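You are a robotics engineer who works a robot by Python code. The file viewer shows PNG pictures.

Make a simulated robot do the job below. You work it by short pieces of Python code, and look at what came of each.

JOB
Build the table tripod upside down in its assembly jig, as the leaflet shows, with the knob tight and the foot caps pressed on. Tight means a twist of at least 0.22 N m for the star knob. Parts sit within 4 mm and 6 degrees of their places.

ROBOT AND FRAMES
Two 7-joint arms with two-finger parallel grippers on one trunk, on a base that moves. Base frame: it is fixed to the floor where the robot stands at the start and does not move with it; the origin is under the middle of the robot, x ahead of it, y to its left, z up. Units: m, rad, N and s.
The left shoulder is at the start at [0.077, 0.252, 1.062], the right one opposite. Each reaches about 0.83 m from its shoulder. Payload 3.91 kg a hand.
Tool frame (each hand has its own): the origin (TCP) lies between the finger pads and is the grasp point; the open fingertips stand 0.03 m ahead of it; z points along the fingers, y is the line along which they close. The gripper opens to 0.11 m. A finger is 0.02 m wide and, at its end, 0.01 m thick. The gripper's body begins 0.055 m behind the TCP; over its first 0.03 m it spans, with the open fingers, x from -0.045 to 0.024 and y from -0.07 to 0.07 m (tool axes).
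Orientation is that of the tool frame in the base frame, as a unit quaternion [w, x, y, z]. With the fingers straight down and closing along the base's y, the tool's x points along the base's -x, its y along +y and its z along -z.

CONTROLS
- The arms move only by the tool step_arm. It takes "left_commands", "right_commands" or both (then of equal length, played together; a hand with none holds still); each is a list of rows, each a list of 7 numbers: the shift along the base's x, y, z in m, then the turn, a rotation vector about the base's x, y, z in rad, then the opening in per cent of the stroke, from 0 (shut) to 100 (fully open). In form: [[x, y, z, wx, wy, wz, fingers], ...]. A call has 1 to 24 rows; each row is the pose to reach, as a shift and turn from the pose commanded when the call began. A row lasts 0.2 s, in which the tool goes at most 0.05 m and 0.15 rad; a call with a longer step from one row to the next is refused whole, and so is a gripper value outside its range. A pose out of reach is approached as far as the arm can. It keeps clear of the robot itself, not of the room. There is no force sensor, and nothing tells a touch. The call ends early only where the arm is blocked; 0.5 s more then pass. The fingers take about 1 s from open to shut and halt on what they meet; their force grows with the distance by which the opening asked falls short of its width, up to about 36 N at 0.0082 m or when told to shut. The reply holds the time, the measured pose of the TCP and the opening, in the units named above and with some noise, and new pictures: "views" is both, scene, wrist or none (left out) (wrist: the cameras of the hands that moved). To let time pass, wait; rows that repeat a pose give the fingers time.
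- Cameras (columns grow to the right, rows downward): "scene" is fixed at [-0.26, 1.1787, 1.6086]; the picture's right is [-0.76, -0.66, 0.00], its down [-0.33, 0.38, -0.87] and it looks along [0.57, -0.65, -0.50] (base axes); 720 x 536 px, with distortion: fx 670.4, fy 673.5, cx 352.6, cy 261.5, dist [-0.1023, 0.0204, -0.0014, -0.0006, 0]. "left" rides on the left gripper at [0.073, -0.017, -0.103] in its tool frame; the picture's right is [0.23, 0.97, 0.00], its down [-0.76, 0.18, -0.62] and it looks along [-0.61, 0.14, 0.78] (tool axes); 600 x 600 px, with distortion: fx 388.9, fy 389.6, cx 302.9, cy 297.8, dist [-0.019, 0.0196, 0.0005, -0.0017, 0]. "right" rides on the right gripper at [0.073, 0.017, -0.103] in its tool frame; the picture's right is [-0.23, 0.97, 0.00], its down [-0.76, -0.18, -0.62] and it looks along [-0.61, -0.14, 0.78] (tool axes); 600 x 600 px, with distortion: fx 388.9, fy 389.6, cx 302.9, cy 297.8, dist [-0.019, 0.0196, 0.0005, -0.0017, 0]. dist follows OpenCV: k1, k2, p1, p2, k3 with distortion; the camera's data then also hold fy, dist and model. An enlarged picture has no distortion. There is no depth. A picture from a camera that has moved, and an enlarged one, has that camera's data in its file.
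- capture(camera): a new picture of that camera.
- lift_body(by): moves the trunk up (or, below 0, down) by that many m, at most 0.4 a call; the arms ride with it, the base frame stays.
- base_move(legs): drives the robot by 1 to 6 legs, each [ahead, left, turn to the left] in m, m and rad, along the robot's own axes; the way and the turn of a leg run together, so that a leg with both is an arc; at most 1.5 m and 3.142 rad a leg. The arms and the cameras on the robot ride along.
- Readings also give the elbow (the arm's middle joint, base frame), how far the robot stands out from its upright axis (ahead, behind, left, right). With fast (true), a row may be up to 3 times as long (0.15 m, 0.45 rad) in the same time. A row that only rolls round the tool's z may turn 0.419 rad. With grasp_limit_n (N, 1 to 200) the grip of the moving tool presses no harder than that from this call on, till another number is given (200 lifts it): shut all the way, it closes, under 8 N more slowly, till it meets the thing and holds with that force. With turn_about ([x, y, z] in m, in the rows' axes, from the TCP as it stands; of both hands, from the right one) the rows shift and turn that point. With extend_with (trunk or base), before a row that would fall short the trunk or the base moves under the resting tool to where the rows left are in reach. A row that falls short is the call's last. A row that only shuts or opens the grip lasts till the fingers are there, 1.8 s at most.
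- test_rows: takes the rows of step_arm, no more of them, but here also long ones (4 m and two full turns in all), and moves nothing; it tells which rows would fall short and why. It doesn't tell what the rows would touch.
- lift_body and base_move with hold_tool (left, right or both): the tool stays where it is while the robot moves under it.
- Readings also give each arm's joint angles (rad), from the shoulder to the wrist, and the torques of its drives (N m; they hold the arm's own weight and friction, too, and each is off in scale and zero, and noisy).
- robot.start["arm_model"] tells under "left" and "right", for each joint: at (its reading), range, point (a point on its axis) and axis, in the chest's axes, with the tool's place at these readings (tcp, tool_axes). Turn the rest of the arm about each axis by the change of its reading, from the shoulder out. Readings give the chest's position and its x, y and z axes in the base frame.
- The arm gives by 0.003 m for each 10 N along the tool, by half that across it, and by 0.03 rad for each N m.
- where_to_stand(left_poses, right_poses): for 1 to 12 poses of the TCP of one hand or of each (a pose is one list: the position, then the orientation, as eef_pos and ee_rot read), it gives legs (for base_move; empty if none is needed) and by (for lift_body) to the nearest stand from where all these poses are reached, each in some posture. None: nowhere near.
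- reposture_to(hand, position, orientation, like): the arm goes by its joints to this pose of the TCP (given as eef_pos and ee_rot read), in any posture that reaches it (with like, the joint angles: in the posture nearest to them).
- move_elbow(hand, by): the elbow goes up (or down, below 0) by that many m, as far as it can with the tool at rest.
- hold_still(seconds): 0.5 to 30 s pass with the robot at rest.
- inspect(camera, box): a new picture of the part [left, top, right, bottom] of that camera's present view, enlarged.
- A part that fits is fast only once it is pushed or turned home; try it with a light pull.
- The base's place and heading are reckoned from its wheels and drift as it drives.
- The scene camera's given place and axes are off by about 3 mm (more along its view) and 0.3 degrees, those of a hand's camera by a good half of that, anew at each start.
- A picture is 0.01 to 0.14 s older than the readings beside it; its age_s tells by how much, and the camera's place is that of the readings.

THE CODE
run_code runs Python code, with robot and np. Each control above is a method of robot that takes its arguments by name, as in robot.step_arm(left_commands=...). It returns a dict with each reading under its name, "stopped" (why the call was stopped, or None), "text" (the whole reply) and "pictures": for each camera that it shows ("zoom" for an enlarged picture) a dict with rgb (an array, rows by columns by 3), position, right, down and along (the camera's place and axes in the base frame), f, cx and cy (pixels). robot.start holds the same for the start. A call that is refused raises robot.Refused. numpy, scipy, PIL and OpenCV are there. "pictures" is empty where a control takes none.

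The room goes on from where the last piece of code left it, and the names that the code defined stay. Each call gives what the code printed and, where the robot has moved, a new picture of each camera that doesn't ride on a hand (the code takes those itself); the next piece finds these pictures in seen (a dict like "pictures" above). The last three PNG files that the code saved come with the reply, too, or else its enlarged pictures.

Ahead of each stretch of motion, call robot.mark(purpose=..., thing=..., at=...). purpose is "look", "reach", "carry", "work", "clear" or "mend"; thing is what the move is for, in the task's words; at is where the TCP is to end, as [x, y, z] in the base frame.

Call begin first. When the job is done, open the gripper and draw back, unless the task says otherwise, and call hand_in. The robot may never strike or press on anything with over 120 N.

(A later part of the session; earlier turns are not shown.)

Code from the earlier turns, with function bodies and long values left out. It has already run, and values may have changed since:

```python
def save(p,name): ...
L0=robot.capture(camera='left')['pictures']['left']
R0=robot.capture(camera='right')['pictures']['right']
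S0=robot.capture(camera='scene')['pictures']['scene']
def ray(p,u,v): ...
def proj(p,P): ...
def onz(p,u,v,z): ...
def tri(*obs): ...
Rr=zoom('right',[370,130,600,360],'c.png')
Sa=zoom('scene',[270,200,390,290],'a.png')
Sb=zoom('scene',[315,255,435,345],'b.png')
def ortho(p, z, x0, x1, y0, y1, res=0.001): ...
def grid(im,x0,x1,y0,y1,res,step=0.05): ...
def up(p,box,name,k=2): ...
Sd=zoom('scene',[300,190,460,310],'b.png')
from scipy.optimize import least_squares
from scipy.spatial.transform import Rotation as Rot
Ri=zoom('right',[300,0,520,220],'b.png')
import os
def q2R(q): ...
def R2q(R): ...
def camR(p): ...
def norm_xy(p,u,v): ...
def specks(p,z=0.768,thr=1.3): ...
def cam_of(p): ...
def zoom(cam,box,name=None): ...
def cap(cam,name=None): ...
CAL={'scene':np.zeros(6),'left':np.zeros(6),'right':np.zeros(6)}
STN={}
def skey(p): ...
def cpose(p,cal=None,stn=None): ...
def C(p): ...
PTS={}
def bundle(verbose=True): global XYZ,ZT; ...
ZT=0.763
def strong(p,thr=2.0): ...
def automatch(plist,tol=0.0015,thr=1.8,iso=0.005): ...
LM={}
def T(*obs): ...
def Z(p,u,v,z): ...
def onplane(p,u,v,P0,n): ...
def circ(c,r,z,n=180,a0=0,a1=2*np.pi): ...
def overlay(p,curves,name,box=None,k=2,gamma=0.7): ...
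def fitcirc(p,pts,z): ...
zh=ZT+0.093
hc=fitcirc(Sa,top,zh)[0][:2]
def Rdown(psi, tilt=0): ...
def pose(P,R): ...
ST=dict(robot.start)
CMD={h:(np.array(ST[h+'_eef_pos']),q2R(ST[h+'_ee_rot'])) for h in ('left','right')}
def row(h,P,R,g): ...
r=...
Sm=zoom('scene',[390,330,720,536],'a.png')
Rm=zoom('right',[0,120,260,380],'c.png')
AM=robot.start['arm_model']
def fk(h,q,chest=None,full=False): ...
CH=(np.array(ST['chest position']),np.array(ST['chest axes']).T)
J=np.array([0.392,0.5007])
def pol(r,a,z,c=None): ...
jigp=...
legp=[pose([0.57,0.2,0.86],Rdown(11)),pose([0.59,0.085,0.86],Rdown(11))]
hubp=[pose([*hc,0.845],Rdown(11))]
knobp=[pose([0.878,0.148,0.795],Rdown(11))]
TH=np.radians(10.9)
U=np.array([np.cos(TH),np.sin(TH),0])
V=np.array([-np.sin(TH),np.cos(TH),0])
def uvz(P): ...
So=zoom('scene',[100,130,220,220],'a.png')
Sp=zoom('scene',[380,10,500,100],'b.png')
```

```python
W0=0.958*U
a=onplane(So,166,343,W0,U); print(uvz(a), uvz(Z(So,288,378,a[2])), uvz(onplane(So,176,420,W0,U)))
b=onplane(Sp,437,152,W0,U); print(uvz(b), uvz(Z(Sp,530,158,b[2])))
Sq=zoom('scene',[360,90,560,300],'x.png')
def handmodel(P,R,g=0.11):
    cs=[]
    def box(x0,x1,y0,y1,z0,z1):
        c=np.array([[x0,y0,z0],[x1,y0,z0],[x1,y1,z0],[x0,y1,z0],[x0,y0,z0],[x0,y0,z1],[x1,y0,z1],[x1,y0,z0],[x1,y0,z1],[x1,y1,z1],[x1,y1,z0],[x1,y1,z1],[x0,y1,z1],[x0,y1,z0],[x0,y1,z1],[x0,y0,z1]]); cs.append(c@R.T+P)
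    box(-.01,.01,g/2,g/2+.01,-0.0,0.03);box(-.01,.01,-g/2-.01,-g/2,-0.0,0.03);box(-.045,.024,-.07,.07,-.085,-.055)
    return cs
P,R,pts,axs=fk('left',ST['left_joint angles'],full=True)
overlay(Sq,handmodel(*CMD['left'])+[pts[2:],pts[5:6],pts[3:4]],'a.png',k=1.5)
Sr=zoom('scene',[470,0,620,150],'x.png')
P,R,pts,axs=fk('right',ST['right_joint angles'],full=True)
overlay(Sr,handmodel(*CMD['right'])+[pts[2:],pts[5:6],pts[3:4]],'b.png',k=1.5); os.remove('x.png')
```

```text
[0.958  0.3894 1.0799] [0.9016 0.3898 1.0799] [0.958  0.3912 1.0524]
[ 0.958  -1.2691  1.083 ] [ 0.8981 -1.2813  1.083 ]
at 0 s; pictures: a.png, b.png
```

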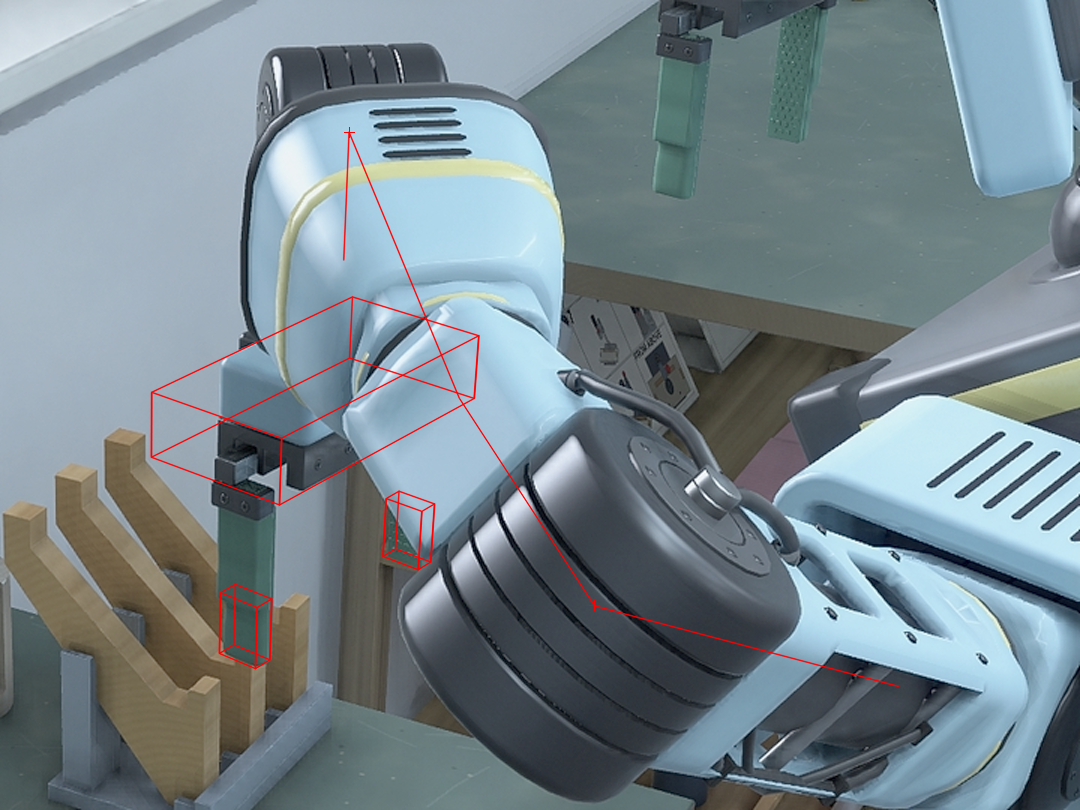

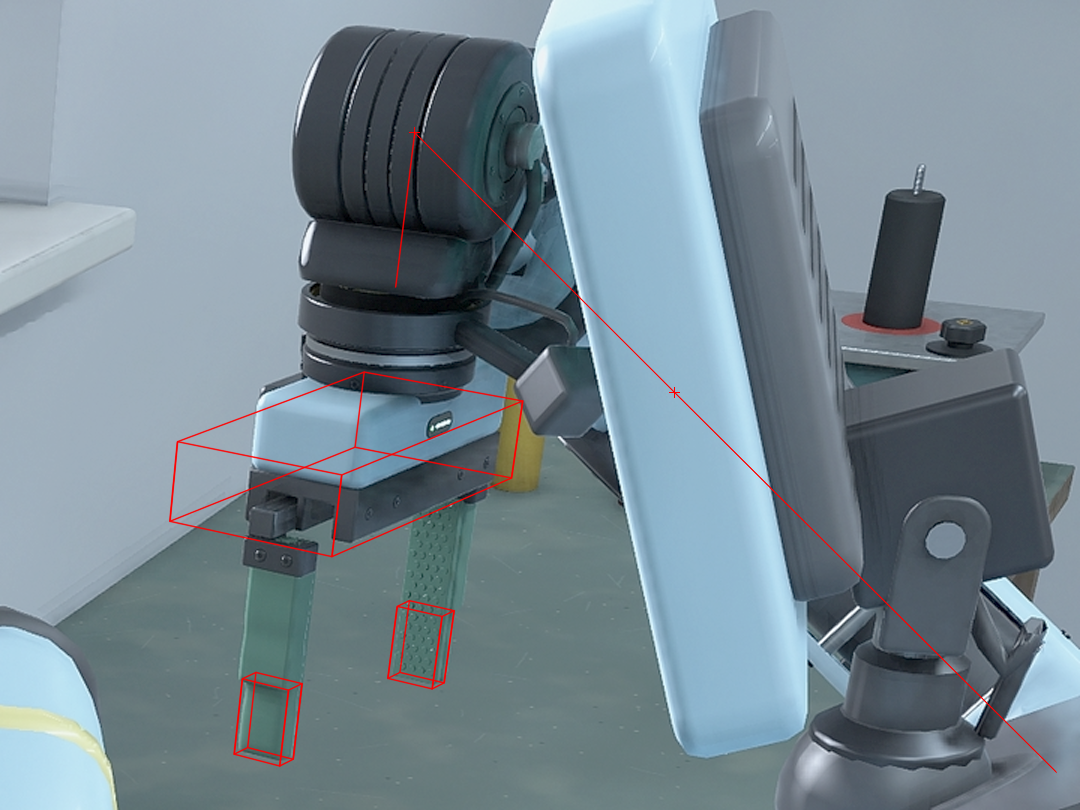

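```python
def Rz(d): return Rot.from_euler('z',d,degrees=True).as_matrix()
def tab(u_,v_,z): return u_*U+v_*V+np.array([0,0,z])
def Rlean(psi,lean=0,toward=10.9):
    # fingers lean by 'lean' deg toward azimuth 'toward'
    ax=np.array([np.sin(np.radians(toward)),-np.cos(np.radians(toward)),0])
    return Rot.from_rotvec(ax*np.radians(lean)).as_matrix()@Rdown(psi)
def testpath(way,stand=(0,0,0),h='left'):
    rows=[]
    for P,R in way:
        Pr=Rz(-stand[2])@(np.array(P)-[stand[0],stand[1],0]); rows.append(row(h,Pr,Rz(-stand[2])@R,100))
    try: return robot.test_rows(**{h+'_commands':rows})['text']
    except robot.Refused as e: return 'REFUSED '+str(e)
H=np.array([*hc,0.852]); up_=lambda P,z:np.array([P[0],P[1],z])
leg=[tab(0.561+0.04,v0,0.865) for v0 in (0.0865,0.0285,-0.0295)]
KN=tab(0.886,-0.016,0.80); DI=np.array([0.3977,0.2398,0.80])
def chains(st):
    pre=[([0.58,0.12,1.09],Rdown(30)),([0.62,0.14,1.07],Rdown(110)),([0.62,0.16,1.05],Rdown(177))]
    out={}
    out['hub']=pre+[(up_(H,0.97),Rdown(177)),(H,Rdown(177)),(up_(H,1.05),Rdown(177)),(pol(0,0,1.05),Rdown(131)),(pol(0,0,0.864),Rdown(131)),(pol(0,0,1.0),Rdown(131)),(up_(leg[0],1.0),Rdown(191)),(leg[0],Rdown(191))]
    for k,(a,ps) in enumerate([(11,191),(131,311),(251,71)]):
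        out['leg%d'%k]=pre+[(up_(leg[k],1.0),Rdown(191)),(leg[k],Rdown(191)),(up_(leg[k],1.08),Rdown(191)),(pol(0.07,a,1.08),Rdown(ps)),(pol(0.07,a,0.883),Rdown(ps))]
    out['disc']=pre+[(up_(DI,1.0),Rdown(150)),(DI,Rdown(150)),(up_(DI,1.02),Rdown(150)),(pol(0,0,1.02),Rdown(191)),(pol(0,0,0.91),Rdown(191))]
    out['knob']=pre+[(KN+[-0.08,0,0.1],Rlean(191,20)),(KN,Rlean(191,20)),([0.6,0.2,1.0],Rlean(191,20)),(pol(0,0,1.03),Rlean(260,20,80)),(pol(0,0,0.93),Rlean(260,20,80))]
    out['caps']=pre+[([0.495,0.29,0.9],Rdown(150)),([0.495,0.29,0.795],Rdown(150)),([0.495,0.29,1.02],Rdown(150)),(pol(0.154,251,1.02),Rdown(161)),(pol(0.154,251,0.975),Rdown(161)),(pol(0.154,131,0.975),Rdown(221)),(pol(0.154,11,0.975),Rdown(191))]
    return out
for st in [(0,0,-30),(0,-0.04,-40),(0.03,-0.06,-35),(0,0,-45)]:
    print('STAND',st)
    for n,w in chains(st).items(): print('  ',n,testpath(w,st)[:230])
```

```text
STAND (0, 0, -30)
   hub left hand would fall short: row 3, 4, 5, 6, 7, 10, 11 (row 3: joint 6, 7 at its end (1 is at the shoulder); short by 0.013 m and 2.286 rad; another posture of the arm reaches the last pose; with extend_with the robot looks for a p
   leg0 left hand would fall short: row 3, 4, 5, 6, 7, 8 (row 3: joint 6, 7 at its end (1 is at the shoulder); short by 0.013 m and 2.286 rad; another posture of the arm reaches the last pose; with extend_with the robot looks for a place 
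   leg1 left hand would fall short: row 3, 4, 5, 6, 7, 8 (row 3: joint 6, 7 at its end (1 is at the shoulder); short by 0.013 m and 2.286 rad; another posture of the arm reaches the last pose; with extend_with the robot looks for a place 
   leg2 left hand would fall short: row 3, 4, 5, 6, 7 (row 3: joint 6, 7 at its end (1 is at the shoulder); short by 0.013 m and 2.286 rad; another posture of the arm reaches the last pose; with extend_with the robot looks for a place fro
   disc left hand would fall short: row 3, 4, 5, 6, 7, 8 (row 3: joint 6, 7 at its end (1 is at the shoulder); short by 0.013 m and 2.286 rad; another posture of the arm reaches the last pose; with extend_with the robot looks for a place 
   knob left hand would fall short: row 3, 4, 5, 6, 7, 8 (row 3: joint 6, 7 at its end (1 is at the shoulder); short by 0.013 m and 2.286 rad; another posture of the arm reaches the last pose; with extend_with the robot looks for a place 
   caps left hand would fall short: row 3, 4, 5, 6, 7, 8, 9, 10 (row 3: joint 6, 7 at its end (1 is at the shoulder); short by 0.013 m and 2.286 rad; another posture of the arm reaches the last pose; with extend_with the robot looks for a
STAND (0, -0.04, -40)
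   hub left hand would fall short: row 3, 4, 5, 6, 7, 8, 9, 10, 11 (row 3: joint 6, 7 at its end (1 is at the shoulder); short by 0.014 m and 2.374 rad; another posture of the arm reaches the last pose; with extend_with the robot looks f
   leg0 left hand would fall short: row 3, 4, 5, 6, 7, 8 (row 3: joint 6, 7 at its end (1 is at the shoulder); short by 0.014 m and 2.374 rad; another posture of the arm reaches the last pose; with extend_with the robot looks for a place 
   leg1 left hand would fall short: row 3, 4, 5, 6, 7, 8 (row 3: joint 6, 7 at its end (1 is at the shoulder); short by 0.014 m and 2.374 rad; another posture of the arm reaches the last pose; with extend_with the robot looks for a place 
   leg2 left hand would fall short: row 3, 4, 5, 6, 7, 8 (row 3: joint 6, 7 at its end (1 is at the shoulder); short by 0.014 m and 2.374 rad; another posture of the arm reaches the last pose; with extend_with the robot looks for a place 
   disc left hand would fall short: row 3, 4, 5, 6, 7, 8 (row 3: joint 6, 7 at its end (1 is at the shoulder); short by 0.014 m and 2.374 rad; another posture of the arm reaches the last pose; with extend_with the robot looks for a place 
   knob left hand would fall short: row 3, 4, 5, 6, 7, 8 (row 3: joint 6, 7 at its end (1 is at the shoulder); short by 0.014 m and 2.374 rad; another posture of the arm reaches the last pose; with extend_with the robot looks for a place 
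   caps left hand would fall short: row 3, 4, 5, 6, 7, 8, 9, 10 (row 3: joint 6, 7 at its end (1 is at the shoulder); short by 0.014 m and 2.374 rad; another posture of the arm reaches the last pose; with extend_with the robot looks for a
STAND (0.03, -0.06, -35)
   hub left hand would fall short: row 3, 4, 5, 6, 7, 8, 9, 10, 11 (row 3: joint 6, 7 at its end (1 is at the shoulder); short by 0.013 m and 2.356 rad; another posture of the arm reaches the last pose; with extend_with the robot looks f
   leg0 left hand would fall short: row 3, 4, 5, 6, 7, 8 (row 3: joint 6, 7 at its end (1 is at the shoulder); short by 0.013 m and 2.356 rad; another posture of the arm reaches the last pose; with extend_with the robot looks for a place 
   leg1 left hand would fall short: row 3, 4, 5, 6, 7, 8 (row 3: joint 6, 7 at its end (1 is at the shoulder); short by 0.013 m and 2.356 rad; another posture of the arm reaches the last pose; with extend_with the robot looks for a place 
   leg2 left hand would fall short: row 3, 4, 5, 6, 7, 8 (row 3: joint 6, 7 at its end (1 is at the shoulder); short by 0.013 m and 2.356 rad; another posture of the arm reaches the last pose; with extend_with the robot looks for a place 
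   disc left hand would fall short: row 3, 4, 5, 6, 7, 8 (row 3: joint 6, 7 at its end (1 is at the shoulder); short by 0.013 m and 2.356 rad; another posture of the arm reaches the last pose; with extend_with the robot looks for a place 
   knob left hand would fall short: row 3, 4, 5, 6, 7, 8 (row 3: joint 6, 7 at its end (1 is at the shoulder); short by 0.013 m and 2.356 rad; another posture of the arm reaches the last pose; with extend_with the robot looks for a place 
   caps left hand would fall short: row 3, 4, 5, 6, 7, 8, 9, 10 (row 3: joint 6, 7 at its end (1 is at the shoulder); short by 0.013 m and 2.356 rad; another posture of the arm reaches the last pose; with extend_with the robot looks for a
STAND (0, 0, -45)
   hub left hand would fall short: row 3, 4, 5, 6, 7, 8, 9, 10, 11 (row 3: joint 6, 7 at its end (1 is at the shoulder); short by 0.013 m and 2.304 rad; another posture of the arm reaches the last pose; with extend_with the robot looks f
   leg0 left hand would fall short: row 3, 4, 5, 6, 7, 8 (row 3: joint 6, 7 at its end (1 is at the shoulder); short by 0.013 m and 2.304 rad; another posture of the arm reaches the last pose; with extend_with the robot looks for a place 
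   leg1 left hand would fall short: row 3, 4, 5, 6, 7, 8 (row 3: joint 6, 7 at its end (1 is at the shoulder); short by 0.013 m and 2.304 rad; another posture of the arm reaches the last pose; with extend_with the robot looks for a place 
   leg2 left hand would fall short: row 3, 4, 5, 6, 7, 8 (row 3: joint 6, 7 at its end (1 is at the shoulder); short by 0.013 m and 2.304 rad; another posture of the arm reaches the last pose; with extend_with the robot looks for a place 
   disc left hand would fall short: row 3, 4, 5, 6, 7, 8 (row 3: joint 6, 7 at its end (1 is at the shoulder); short by 0.013 m and 2.304 rad; another posture of the arm reaches the last pose; with extend_with the robot looks for a place 
   knob left hand would fall short: row 3, 4, 5, 6, 7, 8 (row 3: joint 6, 7 at its end (1 is at the shoulder); short by 0.013 m and 2.304 rad; another posture of the arm reaches the last pose; with extend_with the robot looks for a place 
   caps left hand would fall short: row 3, 4, 5, 6, 7, 8, 9, 10 (row 3: joint 6, 7 at its end (1 is at the shoulder); short by 0.013 m and 2.304 rad; another posture of the arm reaches the last pose; with extend_with the robot looks for a
at 0 s; pictures: scene
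```

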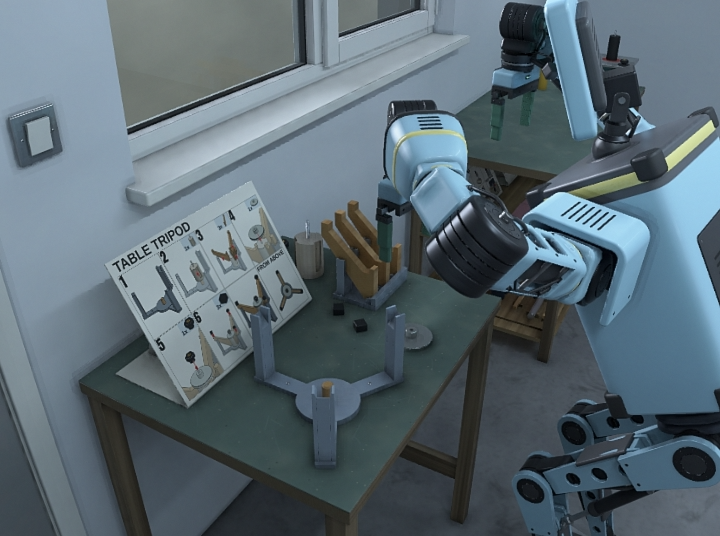

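```python
def unwrap(rows):
    prev=np.zeros(3); out=[]
    for r in rows:
        w=np.array(r[3:6]); n=np.linalg.norm(w)
        if n>1e-6:
            c=[w/n*(n+2*np.pi*k) for k in (-1,0,1)]; w=min(c,key=lambda x:np.linalg.norm(x-prev))
        prev=w; out.append([*r[:3],*map(float,w),r[6]])
    return out
def testpath(way,stand=(0,0,0),h='left'):
    rows=[]
    for P,R in way:
        Pr=Rz(-stand[2])@(np.array(P)-[stand[0],stand[1],0]); rows.append(row(h,Pr,Rz(-stand[2])@R,100))
    try: return robot.test_rows(**{h+'_commands':unwrap(rows)})['text']
    except robot.Refused as e: return 'REFUSED '+str(e)
for st in [(0,0,-30),(0,-0.04,-40),(0.03,-0.06,-35),(0,0,-45)]:
    print('STAND',st)
    for n,w in chains(st).items(): print('  ',n,testpath(w,st).replace('left hand would fall short','')[:200])
```

```text
STAND (0, 0, -30)
   hub every row is in reach
   leg0 every row is in reach
   leg1 : row 8 (row 8: joint 2, 6 at its end (1 is at the shoulder); short by 0.063 m and 0.0 rad; another posture of the arm reaches the last pose; with extend_with the robot looks for a place from which th
   leg2 : row 8 (row 8: joint 2, 6 at its end (1 is at the shoulder); short by 0.009 m and 0.0 rad; another posture of the arm reaches the last pose; with extend_with the robot looks for a place from which th
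   disc : row 4, 5, 6 (row 4: joint 4 at its end (1 is at the shoulder); short by 0.008 m and 0.017 rad; another posture of the arm reaches the last pose; with extend_with the robot looks for a place from whi
   knob every row is in reach
   caps : row 8, 9, 10 (row 8: joint 2, 4 at its end (1 is at the shoulder); short by 0.012 m and 0.0 rad; another posture of the arm reaches the last pose; with extend_with the robot looks for a place from w
STAND (0, -0.04, -40)
   hub : row 7, 8, 9, 10 (row 7: joint 2, 6 at its end (1 is at the shoulder); short by 0.053 m and 0.087 rad; another posture of the arm reaches the last pose; with extend_with the robot looks for a place f
   leg0 every row is in reach
   leg1 : row 7, 8 (row 7: joint 2, 6 at its end (1 is at the shoulder); short by 0.169 m and 0.733 rad; another posture of the arm reaches the last pose; with extend_with the robot looks for a place from whi
   leg2 : row 7, 8 (row 7: joint 2, 6 at its end (1 is at the shoulder); short by 0.095 m and 0.471 rad; another posture of the arm reaches the last pose; with extend_with the robot looks for a place from whi
   disc : row 5, 6, 7, 8 (row 5: joint 2, 4 at its end (1 is at the shoulder); short by 0.2 m and 0.0 rad; another posture of the arm reaches the last pose; with extend_with the robot looks for a place from w
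   knob : row 7, 8 (row 7: joint 2, 6 at its end (1 is at the shoulder); short by 0.083 m and 0.332 rad; another posture of the arm reaches the last pose; with extend_with the robot looks for a place from whi
   caps : row 7, 8, 9, 10 (row 7: joint 2, 6 at its end (1 is at the shoulder); short by 0.07 m and 0.087 rad; another posture of the arm reaches the last pose; with extend_with the robot looks for a place fr
STAND (0.03, -0.06, -35)
   hub : row 7, 8, 9 (row 7: joint 2, 6 at its end (1 is at the shoulder); short by 0.03 m and 0.052 rad; another posture of the arm reaches the last pose; with extend_with the robot looks for a place from w
   leg0 every row is in reach
   leg1 : row 7, 8 (row 7: joint 2, 6 at its end (1 is at the shoulder); short by 0.149 m and 0.646 rad; another posture of the arm reaches the last pose; with extend_with the robot looks for a place from whi
   leg2 : row 7, 8 (row 7: joint 2, 6 at its end (1 is at the shoulder); short by 0.081 m and 0.401 rad; another posture of the arm reaches the last pose; with extend_with the robot looks for a place from whi
   disc : row 4, 5, 6, 7, 8 (row 4: joint 2, 4 at its end (1 is at the shoulder); short by 0.018 m and 0.035 rad; another posture of the arm reaches the last pose; with extend_with the robot looks for a place
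   knob : row 7, 8 (row 7: joint 2, 6 at its end (1 is at the shoulder); short by 0.06 m and 0.227 rad; another posture of the arm reaches the last pose; with extend_with the robot looks for a place from whic
   caps : row 7, 8, 9, 10 (row 7: joint 2, 6 at its end (1 is at the shoulder); short by 0.061 m and 0.07 rad; another posture of the arm reaches the last pose; with extend_with the robot looks for a place fr
STAND (0, 0, -45)
   hub : row 7, 8, 9, 10 (row 7: joint 2, 6 at its end (1 is at the shoulder); short by 0.105 m and 0.175 rad; another posture of the arm reaches the last pose; with extend_with the robot looks for a place f
   leg0 : row 7, 8 (row 7: joint 2, 6 at its end (1 is at the shoulder); short by 0.032 m and 0.0 rad; another posture of the arm reaches the last pose; with extend_with the robot looks for a place from which
   leg1 : row 7, 8 (row 7: joint 2, 6 at its end (1 is at the shoulder); short by 0.218 m and 0.942 rad; another posture of the arm reaches the last pose; with extend_with the robot looks for a place from whi
   leg2 : row 7, 8 (row 7: joint 2, 6 at its end (1 is at the shoulder); short by 0.128 m and 0.646 rad; another posture of the arm reaches the last pose; with extend_with the robot looks for a place from whi
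   disc : row 4, 5, 6, 7, 8 (row 4: joint 4 at its end (1 is at the shoulder); short by 0.028 m and 0.052 rad; another posture of the arm reaches the last pose; with extend_with the robot looks for a place fr
   knob : row 7, 8 (row 7: joint 2, 6 at its end (1 is at the shoulder); short by 0.137 m and 0.593 rad; another posture of the arm reaches the last pose; with extend_with the robot looks for a place from whi
   caps : row 7, 8, 9, 10 (row 7: joint 2, 6 at its end (1 is at the shoulder); short by 0.095 m and 0.122 rad; another posture of the arm reaches the last pose; with extend_with the robot looks for a place f
at 0 s; pictures: scene
```

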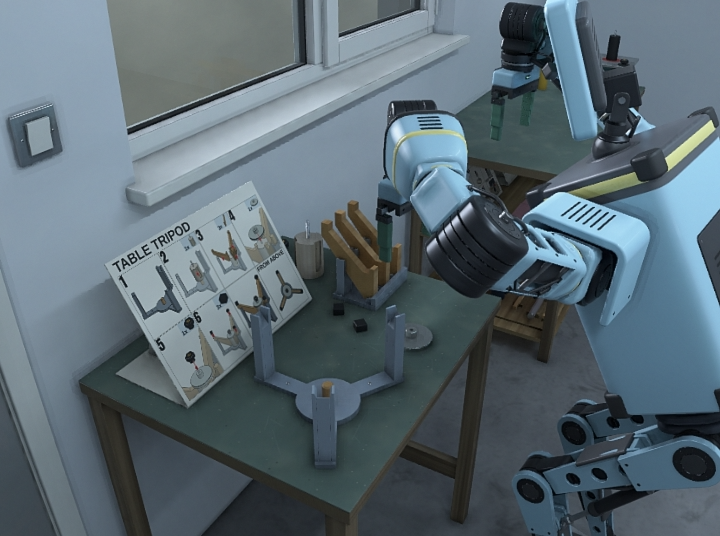

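```python
def chains(st):
    pre=[([0.58,0.12,1.09],Rdown(30)),([0.62,0.14,1.07],Rdown(110)),([0.62,0.16,1.05],Rdown(177))]
    out={}
    out['hub']=pre+[(up_(H,0.97),Rdown(177)),(H,Rdown(177)),(up_(H,1.05),Rdown(177)),([0.58,0.31,1.05],Rdown(160)),(pol(0,0,0.93),Rdown(131)),(pol(0,0,0.864),Rdown(131)),(pol(0,0,0.98),Rdown(131)),(up_(leg[0],1.0),Rdown(191)),(leg[0],Rdown(191))]
    for k,(a,ps,z) in enumerate([(131,311,1.025),(11,191,0.98),(251,71,0.98)]):
        out['leg%d'%k]=pre+[(up_(leg[k],1.0),Rdown(191)),(leg[k],Rdown(191)),(up_(leg[k],1.0),Rdown(191)),(pol(0.07,a,z),Rdown(ps)),(pol(0.07,a,0.883),Rdown(ps))]
    out['disc']=pre+[(up_(DI,0.9),Rdown(150)),(DI,Rdown(150)),(up_(DI,0.92)+[0.03,0.03,0],Rdown(150)),(pol(0,0,0.97),Rdown(191)),(pol(0,0,0.91),Rdown(191))]
    out['knob']=pre+[(KN+[-0.08,0,0.1],Rlean(191,25)),(KN,Rlean(191,25)),([0.6,0.2,1.0],Rlean(191,25)),(pol(0,0,0.97),Rlean(260,25,80)),(pol(0,0,0.93),Rlean(260,25,80))]
    out['caps']=pre+[([0.495,0.29,0.9],Rdown(150)),([0.495,0.29,0.795],Rdown(150)),([0.495,0.29,1.0],Rdown(150)),(pol(0.154,251,1.0),Rdown(161)),(pol(0.154,251,0.975),Rdown(161)),(pol(0.154,131,0.99),Rdown(221)),(pol(0.154,11,0.99),Rdown(191))]
    return out
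import re
for st in [(0,0,-30),(0,0,-25),(0,0,-20),(0,0.04,-30),(-0.03,0.03,-30),(0.03,0,-20),(0.03,0.04,-20),(0.05,0.0,-10),(0.0,0.0,-10)]:
    print('STAND',st)
    for n,w in chains(st).items():
        t=testpath(w,st)
        if 'every' not in t: print('    ',n,re.sub(r'\(1 is at the shoulder\)','',t.replace('left hand would fall short',''))[:90])
```

```text
STAND (0, 0, -30)
     leg0 : row 8 (row 8: joint 2, 6 at its end ; short by 0.07 m and 0.0 rad; another posture of th
     leg2 : row 8 (row 8: joint 2, 6 at its end ; short by 0.009 m and 0.0 rad; another posture of t
     disc : row 4, 5, 6 (row 4: joint 4 at its end ; short by 0.052 m and 0.07 rad; another posture 
     caps : row 8, 9, 10 (row 8: joint 2, 4 at its end ; short by 0.01 m and 0.0 rad; another postur
STAND (0, 0, -25)
     disc : row 4, 5, 6 (row 4: joint 4 at its end ; short by 0.038 m and 0.052 rad; another posture
     caps : row 8 (row 8: joint 4 at its end ; short by 0.01 m and 0.0 rad; another posture of the a
STAND (0, 0, -20)
     disc : row 4, 5, 6 (row 4: joint 4 at its end ; short by 0.016 m and 0.035 rad; another posture
     knob : row 5 (row 5: joint 2 at its end ; short by 0.04 m and 0.0 rad; another posture of the a
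STAND (0, 0.04, -30)
     leg0 : row 8 (row 8: joint 2, 6 at its end ; short by 0.107 m and 0.0 rad; another posture of t
     disc : row 4, 5, 6, 7 (row 4: joint 4 at its end ; short by 0.056 m and 0.087 rad; another post
     caps : row 7, 8, 9, 10 (row 7: joint 4 at its end ; short by 0.038 m and 0.035 rad; another pos
STAND (-0.03, 0.03, -30)
     disc : row 4, 5, 6 (row 4: joint 4 at its end ; short by 0.024 m and 0.035 rad; another posture
     knob : row 5 (row 5: joint 2 at its end ; short by 0.004 m and 0.0 rad; another posture of the 
     caps : row 8, 9 (row 8: joint 4 at its end ; short by 0.01 m and 0.0 rad; another posture of th
STAND (0.03, 0, -20)
     disc : row 4, 5, 6 (row 4: joint 4 at its end ; short by 0.053 m and 0.087 rad; another posture
     caps : row 7, 8, 9 (row 7: joint 4 at its end ; short by 0.022 m and 0.017 rad; another posture
STAND (0.03, 0.04, -20)
     hub : row 8 (row 8: joint 6 at its end ; short by 0.203 m and 0.349 rad; another posture of th
     disc : row 4, 5, 6, 7 (row 4: joint 4 at its end ; short by 0.052 m and 0.07 rad; another postu
     knob : row 5, 7 (row 5: joint 2 at its end ; short by 0.027 m and 0.0 rad; another posture of t
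     caps : row 7, 8, 9 (row 7: joint 4 at its end ; short by 0.054 m and 0.07 rad; another posture 
STAND (0.05, 0.0, -10)
     hub : row 4, 5, 6 (row 4: joint 2 at its end ; short by 0.01 m and 0.0 rad; another posture of
     disc : row 4, 5, 6 (row 4: joint 4 at its end ; short by 0.032 m and 0.052 rad; another posture
     knob : row 5, 6 (row 5: joint 2 at its end ; short by 0.117 m and 0.0 rad; another posture of t
     caps : row 7, 8, 9 (row 7: joint 4, 6 at its end ; short by 0.018 m and 0.017 rad; another post
STAND (0.0, 0.0, -10)
     hub : row 4, 5, 6, 7 (row 4: joint 2 at its end ; short by 0.092 m and 0.0 rad; another postur
     leg0 : row 7 (row 7: joint 6 at its end ; short by 0.168 m and 0.838 rad; another posture of th
     leg2 : row 4, 6 (row 4: joint 2 at its end ; short by 0.008 m and 0.017 rad; another posture of
     knob : row 4, 5, 6 (row 4: joint 2 at its end ; short by 0.089 m and 0.279 rad; another posture
at 0 s; pictures: scene
```

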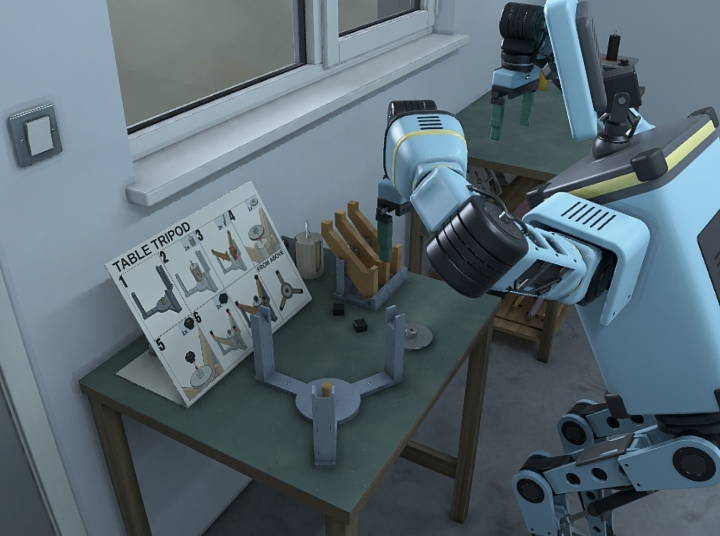

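```python
for st in [(0,-0.05,-24),(0,-0.08,-24),(0.02,-0.08,-20),(0.0,-0.08,-20),(0.03,-0.12,-18),(0.05,-0.12,-15),(-0.02,-0.04,-27),(-0.03,-0.08,-28),(0.08,-0.15,-10)]:
    print('STAND',st)
    for n,w in chains(st).items():
        t=testpath(w,st)
        if 'every' not in t: print('    ',n,re.sub(r'\(1 is at the shoulder\)','',t.replace('left hand would fall short',''))[:90])
```

```text
STAND (0, -0.05, -24)
     disc : row 4, 5 (row 4: joint 4 at its end ; short by 0.019 m and 0.035 rad; another posture of
STAND (0, -0.08, -24)
     disc : row 5 (row 5: joint 4 at its end ; short by 0.089 m and 0.0 rad; another posture of the 
STAND (0.02, -0.08, -20)
     disc : row 4, 5 (row 4: joint 4 at its end ; short by 0.013 m and 0.017 rad; another posture of
STAND (0.0, -0.08, -20)
     knob : row 5 (row 5: joint 2 at its end ; short by 0.009 m and 0.0 rad; another posture of the 
STAND (0.03, -0.12, -18)
STAND (0.05, -0.12, -15)
     disc : row 4, 5 (row 4: joint 4 at its end ; short by 0.009 m and 0.017 rad; another posture of
STAND (-0.02, -0.04, -27)
     disc : row 4, 5 (row 4: joint 4 at its end ; short by 0.007 m and 0.017 rad; another posture of
STAND (-0.03, -0.08, -28)
STAND (0.08, -0.15, -10)
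     disc : row 4, 5 (row 4: joint 4 at its end ; short by 0.01 m and 0.017 rad; another posture of
at 0 s; pictures: scene
```

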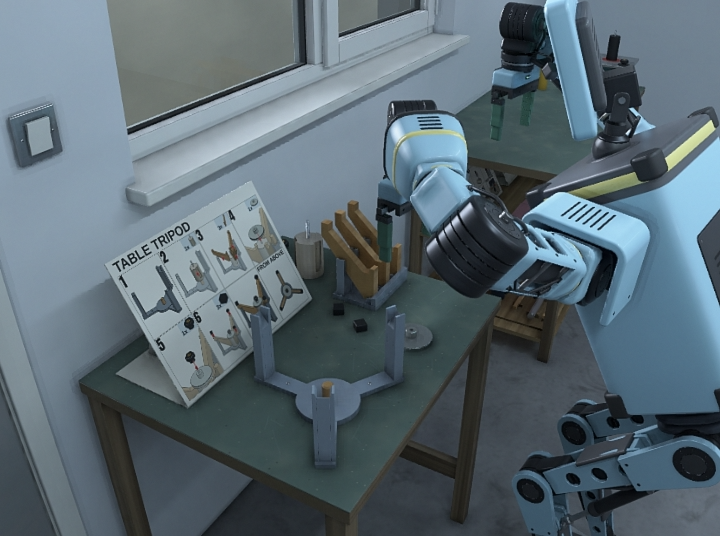

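```python
st=(0.0,-0.11,-23)
okk=True
for n,w in chains(st).items():
    t=testpath(w,st); print(n,t[:100]); okk&='every' in t
if okk:
    th=np.radians(st[2]); Vm=np.array([[np.sin(th)/th,-(1-np.cos(th))/th],[(1-np.cos(th))/th,np.sin(th)/th]])
    al=np.linalg.solve(Vm,np.array(st[:2])); print(al)
    robot.mark(purpose='reach',thing='hub',at=[0.448,0.09,1.083])
    ST=robot.base_move(legs=[[float(al[0]),float(al[1]),float(th)]]); print(ST['text'])
    L1=cap('left','l.png'); R1=cap('right','r.png')
```

```text
hub every row is in reach
leg0 every row is in reach
leg1 every row is in reach
leg2 every row is in reach
disc every row is in reach
knob every row is in reach
caps every row is in reach
[ 0.0221 -0.1085]
time_s: 2.0
left_eef_pos: [0.4467, 0.0923, 1.0833]
left_ee_rot: [0.0, 0.196, 0.981, 0.0]
left_gripper_width: 0.1101
left_joint angles: [0.623, 2.014, 0.452, 2.183, -0.911, 1.691, -2.396]
left_joint torques: [5.62, 10.19, 7.17, -3.72, 0.13, -0.17, -0.15]
left_elbow: [0.2976, 0.3573, 1.2213]
right_eef_pos: [0.3246, -0.2797, 1.1798]
right_ee_rot: [0.0, 0.196, 0.981, 0.0]
right_gripper_width: 0.11
right_joint angles: [2.609, 0.236, -1.136, 1.667, -1.002, 2.011, -1.475]
right_joint torques: [12.21, 2.52, 8.72, -3.58, -0.07, 0.02, -0.15]
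right_elbow: [0.2203, -0.53, 1.2259]
trunk travel left (down, up): [-0.325, 0.189]
robot x, y, heading: [0.002, -0.1108, -0.396]
stands out: [0.443, 0.311, 0.626, 0.372]
chest position: [0.0568, -0.1342, 1.0731]
chest axes: [[0.7807, -0.325, -0.5338], [0.3846, 0.9231, 0.0004], [0.4926, -0.2056, 0.8456]]
at 2 s; pictures: scene, l.png, r.png
```

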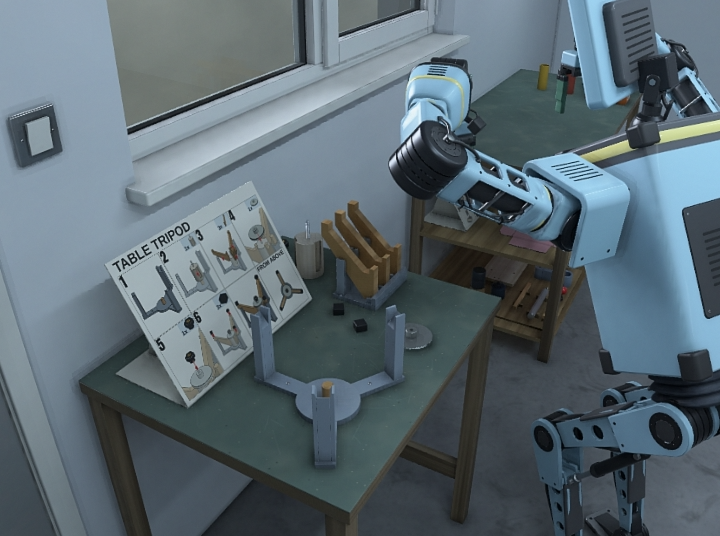

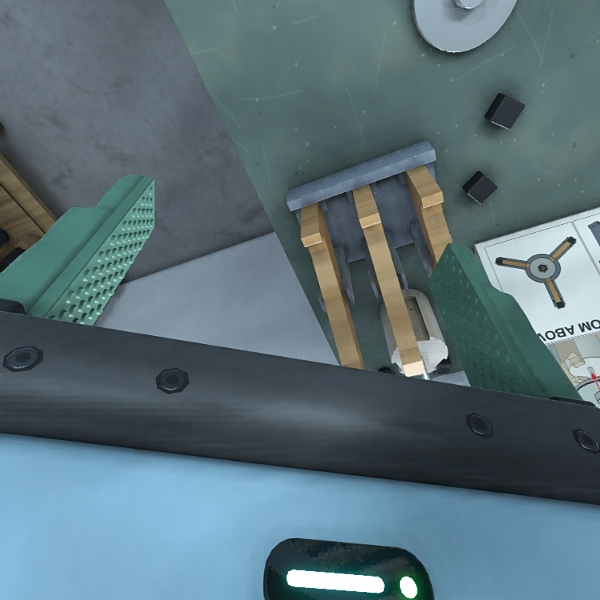

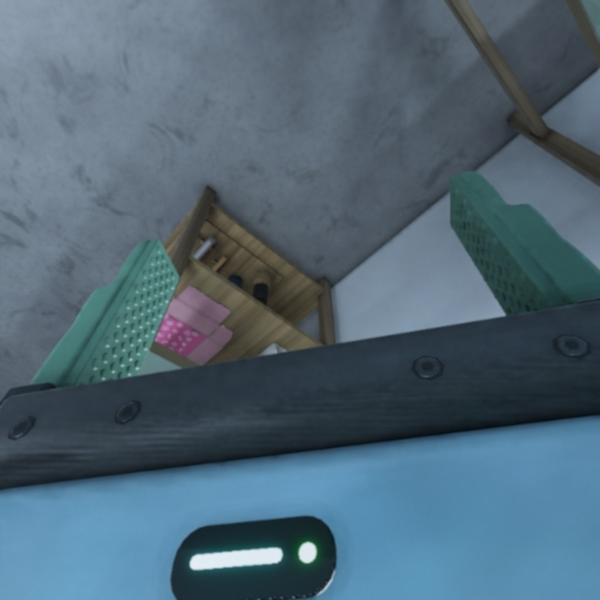

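```python
STAND=1
def zoom(cam,box,name=None):
    p=robot.inspect(camera=cam,box=[int(round(b)) for b in box])['pictures']['zoom']; p['cam']=cam; p['stand']=STAND if cam!='scene' else 0
    if name: save(p,name)
    return p
def cap(cam,name=None):
    p=robot.capture(camera=cam)['pictures'][cam]; p['cam']=cam; p['stand']=STAND if cam!='scene' else 0
    if name: save(p,name)
    return p
L1['stand']=1
L1a=zoom('left',[360,275,480,395],'a.png'); L1b=zoom('left',[280,130,480,330],'b.png'); L1c=zoom('left',[400,50,600,250],'c.png')
L1d=zoom('left',[180,0,420,240])
S1a=zoom('scene',[315,215,435,305])
```

```text
at 2 s; pictures: a.png, b.png, c.png
```

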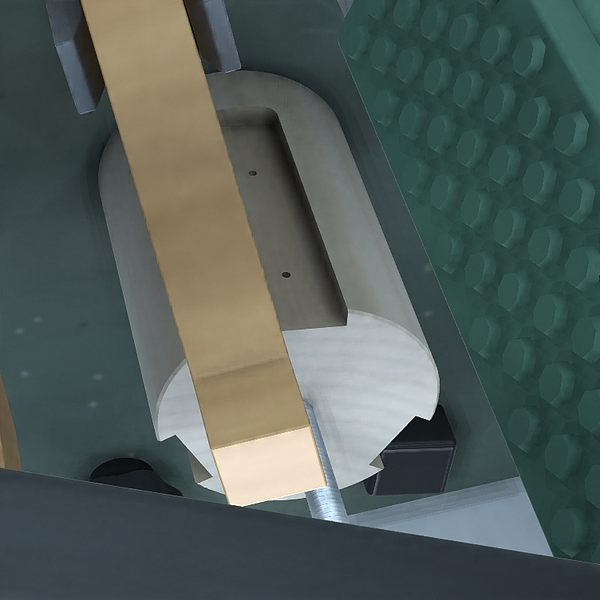

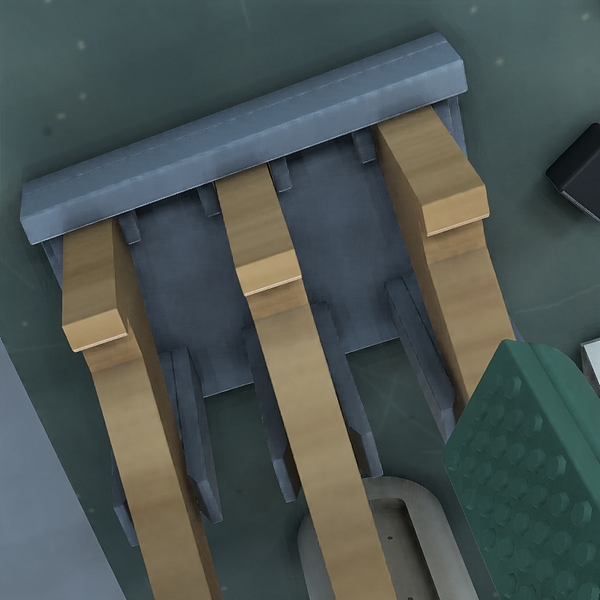

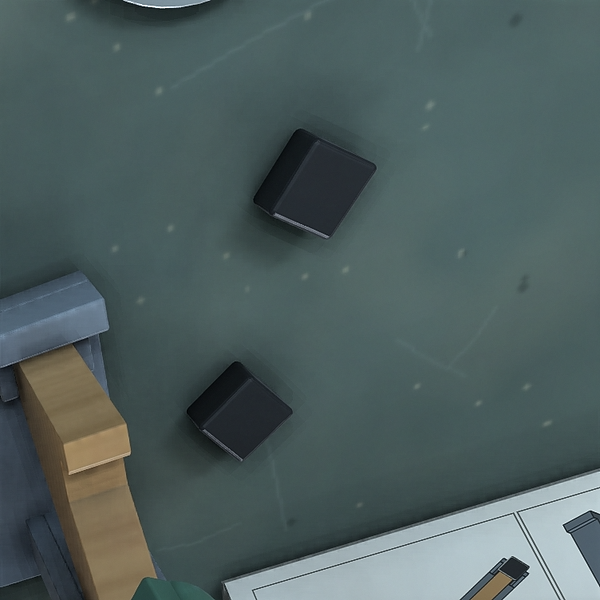

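```python
G={1:np.zeros(6)}
def gT(k,Gd=None):
    Gd=G if Gd is None else Gd
    if not k: return np.zeros(3),np.eye(3)
    return Gd[k][:3],Rot.from_rotvec(Gd[k][3:]).as_matrix()
def cpose(p):
    d=CAL[p['cam']]+STN.get(skey(p),np.zeros(6)); R=camR(p); t,Rg=gT(p.get('stand',0))
    return Rg@(np.array(p['position'])+R@d[:3])+t, Rg@R@Rot.from_rotvec(d[3:]).as_matrix()
from scipy.sparse import lil_matrix
def bundle(verbose=True):
    global ZT,XYZ
    names=[n for n in PTS if len({skey(o[0]) for o in PTS[n]})>=2]
    keys=sorted({skey(o[0]) for n in names for o in PTS[n] if o[0]['cam']!='scene'})
    pics={}; obs=[]
    for i,n in enumerate(names):
        for p,u,v in PTS[n]:
            pics[skey(p)]=p; obs.append((i,skey(p),*norm_xy(p,u,v)))
    kl=list(pics); I=np.array([o[0] for o in obs]); Kx=np.array([kl.index(o[1]) for o in obs]); XY=np.array([o[2:] for o in obs])
    sg=np.array([0.0002 if o[1][0]=='scene' else 0.0006 for o in obs])
    tb=np.array([n.startswith('t') for n in names])
    X0=np.array([onz(C(PTS[n][0][0]),*PTS[n][0][1:],ZT) if n.startswith('t') else tri(*[(C(p),u,v) for p,u,v in PTS[n]])[0] for n in names])
    R0=np.array([camR(pics[k]) for k in kl]); O0=np.array([pics[k]['position'] for k in kl]); gk=list(G); ns=len(keys); nc=19+6*ns+6*len(gk)
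    def un(x):
        return dict(zip(('scene','left','right'),x[:18].reshape(3,6))),x[18],dict(zip(keys,x[19:19+6*ns].reshape(-1,6))),dict(zip(gk,x[19+6*ns:nc].reshape(-1,6))),x[nc:].reshape(-1,3)
    def raw(x):
        cal,zt,stn,Gd,X=un(x)
        D=np.array([cal[k[0]]+stn.get(k,np.zeros(6)) for k in kl]); O=O0+np.einsum('nij,nj->ni',R0,D[:,:3]); R=R0@Rot.from_rotvec(D[:,3:]).as_matrix()
        GG=np.array([Gd.get(pics[k].get('stand',0),np.zeros(6)) for k in kl]); Rg=Rot.from_rotvec(GG[:,3:]).as_matrix()
        O=np.einsum('nij,nj->ni',Rg,O)+GG[:,:3]; R=Rg@R
        c=np.einsum('nji,nj->ni',R[Kx],X[I]-O[Kx])
        e=(c[:,:2]/c[:,2:]-XY)/sg[:,None]
        pr=[cal['scene']/np.array([.003,.003,.005,.004,.004,.004])]+[cal[h]/np.array([.0015,.0015,.0025,.0025,.0025,.0025]) for h in ('left','right')]
        pr+=[stn[k]/np.array([.0004]*3+[.0012]*3) for k in keys]+[Gd[k]/np.array([.01,.01,.0003,.0003,.0003,.02]) for k in gk]
        return e,np.concatenate([(X[tb,2]-zt)/0.00005,*pr])
    x=np.concatenate([CAL['scene'],CAL['left'],CAL['right'],[ZT],*[STN.get(k,np.zeros(6)) for k in keys],*[G[k] for k in gk],X0.ravel()])
    f=lambda x:(lambda a:np.concatenate([a[0].ravel(),a[1]]))(raw(x))
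    for it in range(8):
        r0=f(x); Jm=np.zeros((len(r0),len(x)))
        for j in range(nc):
            y=x.copy(); y[j]+=1e-6; Jm[:,j]=(f(y)-r0)/1e-6
        for a in range(3):
            y=x.copy(); y[nc+a::3]+=1e-6; d=(f(y)-r0)/1e-6
            rows=np.arange(2*len(obs)); Jm[rows,nc+3*np.repeat(I,2)+a]=d[rows]
            ti=np.nonzero(tb)[0]; Jm[2*len(obs)+np.arange(len(ti)),nc+3*ti+a]=d[2*len(obs):2*len(obs)+len(ti)]
        e=np.linalg.norm(r0[:2*len(obs)].reshape(-1,2),axis=1); w=np.ones(len(r0))
        if it>0: w[:2*len(obs)]=np.repeat(1/np.sqrt(1+e**2/4),2)
        A=Jm*w[:,None]; Hs=A.T@A; x=x-np.linalg.solve(Hs,A.T@(r0*w))
    cal,ZT,stn,Gd,X=un(x); CAL.update(cal); STN.update(stn); G.update(Gd); XYZ=dict(zip(names,X)); LM.clear()
    e=np.linalg.norm(raw(x)[0],axis=1)
    if verbose:
        sd=np.sqrt(np.diag(np.linalg.inv(Hs)))
        print('n',len(names),'med',np.median(e).round(2),'ZT',round(ZT,4),'+-',round(sd[18],4),'G',G)
        for i,k in enumerate(('scene','left')): print(k,CAL[k],sd[6*i:6*i+6])
        print('bad',[(names[o[0]],o[1][0],round(float(x),1)) for o,x in zip(obs,e) if x>3][:12])
    return {n:max(e[I==i]) for i,n in enumerate(names)}
PTS['t5'].append((L1c,159,91)); PTS['t6'].append((L1c,308,16)); PTS['t7'].append((L1c,71,17))
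PTS['m_h1']=[(Sa,281.5,292),(L1a,286.5,274.5)]; PTS['m_h2']=[(Sa,283,377),(L1a,252,173)]
PTS['m_l1a']=[(Sb,352,90),(Rr,412,172),(L1b,486,186)]; PTS['m_l1b']=[(Sb,376.5,68),(Rr,368,188),(L1b,422,206)]
PTS['m_l3a']=[(Sd,440,259),(Rr,153,266),(L1b,118,309)]; PTS['m_l3b']=[(Sd,455,245),(Rr,118,281),(L1b,62,326)]
PTS['m_l2f1']=[(Sa,429,86),(L1a,310,426)]; PTS['m_l2f2']=[(Sa,455,68),(L1a,211,448)]; PTS['m_l2f3']=[(Sa,388.5,76),(L1a,327,488)]; PTS['m_l2f4']=[(Sa,414,57),(L1a,229,505)]
bundle()
automatch([L1b,L1c,L1d,L1a],tol=0.001)
def prune(e,thr=2.5):
    for n,x in e.items():
        if x>thr and n.startswith('t'): del PTS[n]
prune(bundle(False)); bundle()
print({k:v for k,v in XYZ.items() if not k.startswith('t')})
```

```text
n 116 med 0.23 ZT 0.7608 +- 0.0023 G {1: array([ 0.0001,  0.0007, -0.0001, -0.    ,  0.    , -0.0088])}
scene [-0.0003  0.0006  0.0016 -0.0015 -0.0026  0.0008] [0.002  0.0016 0.004  0.0005 0.0014 0.0009]
left [ 0.0002 -0.      0.0006  0.0001 -0.0027 -0.0009] [0.0012 0.0011 0.0017 0.0013 0.0014 0.0014]
bad [('m_l3a', 'left', 3.1), ('m_l3b', 'right', 4.4)]
n 127 med 0.24 ZT 0.7608 +- 0.0023 G {1: array([ 0.0005,  0.0004, -0.0001,  0.    ,  0.0001, -0.0081])}
scene [-0.0003  0.0004  0.0014 -0.0015 -0.0027  0.0008] [0.002  0.0016 0.004  0.0004 0.0013 0.0009]
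left [ 0.0002 -0.0001  0.0007 -0.0001 -0.0024 -0.0007] [0.0012 0.0011 0.0016 0.0012 0.0013 0.0014]
bad [('m_l3a', 'left', 4.7), ('m_l3b', 'right', 3.6)]
{'rivF': array([0.481 , 0.5178, 0.7731]), 'rivR': array([0.3633, 0.4162, 0.7735]), 'peg': array([0.3923, 0.5009, 0.8085]), 'm_disc': array([0.3979, 0.239 , 0.7837]), 'forkF1': array([0.5258, 0.517 , 0.8869]), 'forkF2': array([0.5213, 0.5359, 0.8874]), 'forkFb1': array([0.5254, 0.5158, 0.7728]), 'forkFb2': array([0.5211, 0.5368, 0.7725]), 'm_h1': array([0.7209, 0.1845, 0.8368]), 'm_h2': array([0.7215, 0.1844, 0.7974]), 'm_l1a': array([0.5333, 0.2   , 0.8581]), 'm_l1b': array([0.5367, 0.1816, 0.8579]), 'm_l3a': array([0.5551, 0.0856, 0.8582]), 'm_l3b': array([0.5587, 0.068 , 0.858 ]), 'm_l2f1': array([0.6583, 0.165 , 0.9401]), 'm_l2f2': array([0.6614, 0.1467, 0.9401]), 'm_l2f3': array([0.6761, 0.1684, 0.9403]), 'm_l2f4': array([0.6791, 0.1499, 0.9398])}
at 2 s; pictures: none, as the robot has not moved
```

```python
def hubpts(c,a0,z,w=0.0195,d=0.029,r=0.035):
    out={}
    for k in range(3):
        a=np.radians(a0+120*k); e=np.array([np.cos(a),np.sin(a),0]); n=np.array([-np.sin(a),np.cos(a),0]); c3=np.array([c[0],c[1],z])
        for s in (-1,1):
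            out[k,s,'o']=c3+e*np.sqrt(r*r-w*w/4)+s*n*w/2; out[k,s,'i']=c3+e*d+s*n*w/2
    return out
ob=[(L1a,(1,-1,'o'),348,309),(L1a,(1,-1,'i'),347,325),(L1a,(0,1,'o'),428,419),(L1a,(0,1,'i'),415,417),(L1a,(0,-1,'i'),378,457),(L1a,(0,-1,'o'),383,468),(L1a,(2,-1,'o'),160,439),(L1a,(2,-1,'i'),175,434),(L1a,(2,1,'i'),209,471),(L1a,(2,1,'o'),197,481),
(Sa,(1,-1,'o'),268,262),(Sa,(1,-1,'i'),260,259),(Sa,(1,1,'o'),305,245),(Sa,(1,1,'i'),298,242),(Sa,(0,-1,'o'),143,227),(Sa,(0,-1,'i'),155,225),(Sa,(0,1,'o'),153,250),(Sa,(0,1,'i'),164,247),(Sa,(2,-1,'o'),278,193)]
def rs(x):
    hp=hubpts(x[:2],x[2],x[3],x[4],x[5],x[6]); return np.concatenate([proj(C(p),hp[k])[0]-[a,b] for p,k,a,b in ob])
s=least_squares(rs,[*hc,57,zh,0.0195,0.029,0.035],x_scale=[.001,.001,1,.001,.001,.001,.001]); print(s.x,np.round(s.fun,1))
HUB=s.x.copy(); hc=HUB[:2]
def hubcurves(c,a0,z):
    hp=hubpts(c,a0,z,*HUB[4:]); return [circ(c,HUB[6],z),circ(c,HUB[6],z-(HUB[3]-ZT))]+[np.array([hp[k,-1,'o'],hp[k,-1,'i'],hp[k,1,'i'],hp[k,1,'o']]) for k in range(3)]
overlay(L1a,hubcurves(hc,HUB[2],HUB[3]),'a.png',k=1.5)
for x in [(453,445),(442,492),(372,494),(380,450)]: print('cap3',Z(L1a,*x,ZT+0.022),uvz(Z(L1a,*x,ZT+0.022)))
print('knob near lobe',uvz(Z(L1a,125,475,ZT+0.025)))
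print('cap1',[Z(L1c,*x,ZT+0.022) for x in [(317,139),(377,166),(330,238),(272,214)]])
print('leaflet foot',uvz(Z(L1a,520,478,ZT)),uvz(Z(L1a,350,515,ZT)))
```

```text
[ 0.7492  0.1832 56.415   0.8553  0.0186  0.0289  0.0342] [-0.2  1.1 -0.8 -3.   1.5  1.7  1.3 -0.7 -6.1  5.1  1.9 -1.7  1.8  1.2
  0.9 -0.2  1.3  2.6 -0.7 -1.2  1.3  1.2  2.4  0.7 -0.9  2.  -0.8  1.7
  1.8  0.4 -0.3  1.1  0.9 -1.2 -0.1  0.5 -0.4  0.2]
cap3 [0.8566 0.2483 0.7828] [0.8881 0.0818 0.7828]
cap3 [0.8785 0.2462 0.7828] [0.9093 0.0757 0.7828]
cap3 [0.8757 0.2245 0.7828] [0.9024 0.0549 0.7828]
cap3 [0.8551 0.2262 0.7828] [0.8825 0.0604 0.7828]
knob near lobe [ 0.8624 -0.0157  0.7858]
cap1 [array([0.4837, 0.2768, 0.7828]), array([0.4952, 0.2968, 0.7828]), array([0.5153, 0.2854, 0.7828]), array([0.5043, 0.2656, 0.7828])]
leaflet foot [0.9398 0.1032 0.7608] [0.9388 0.0476 0.7608]
at 2 s; pictures: a.png
```

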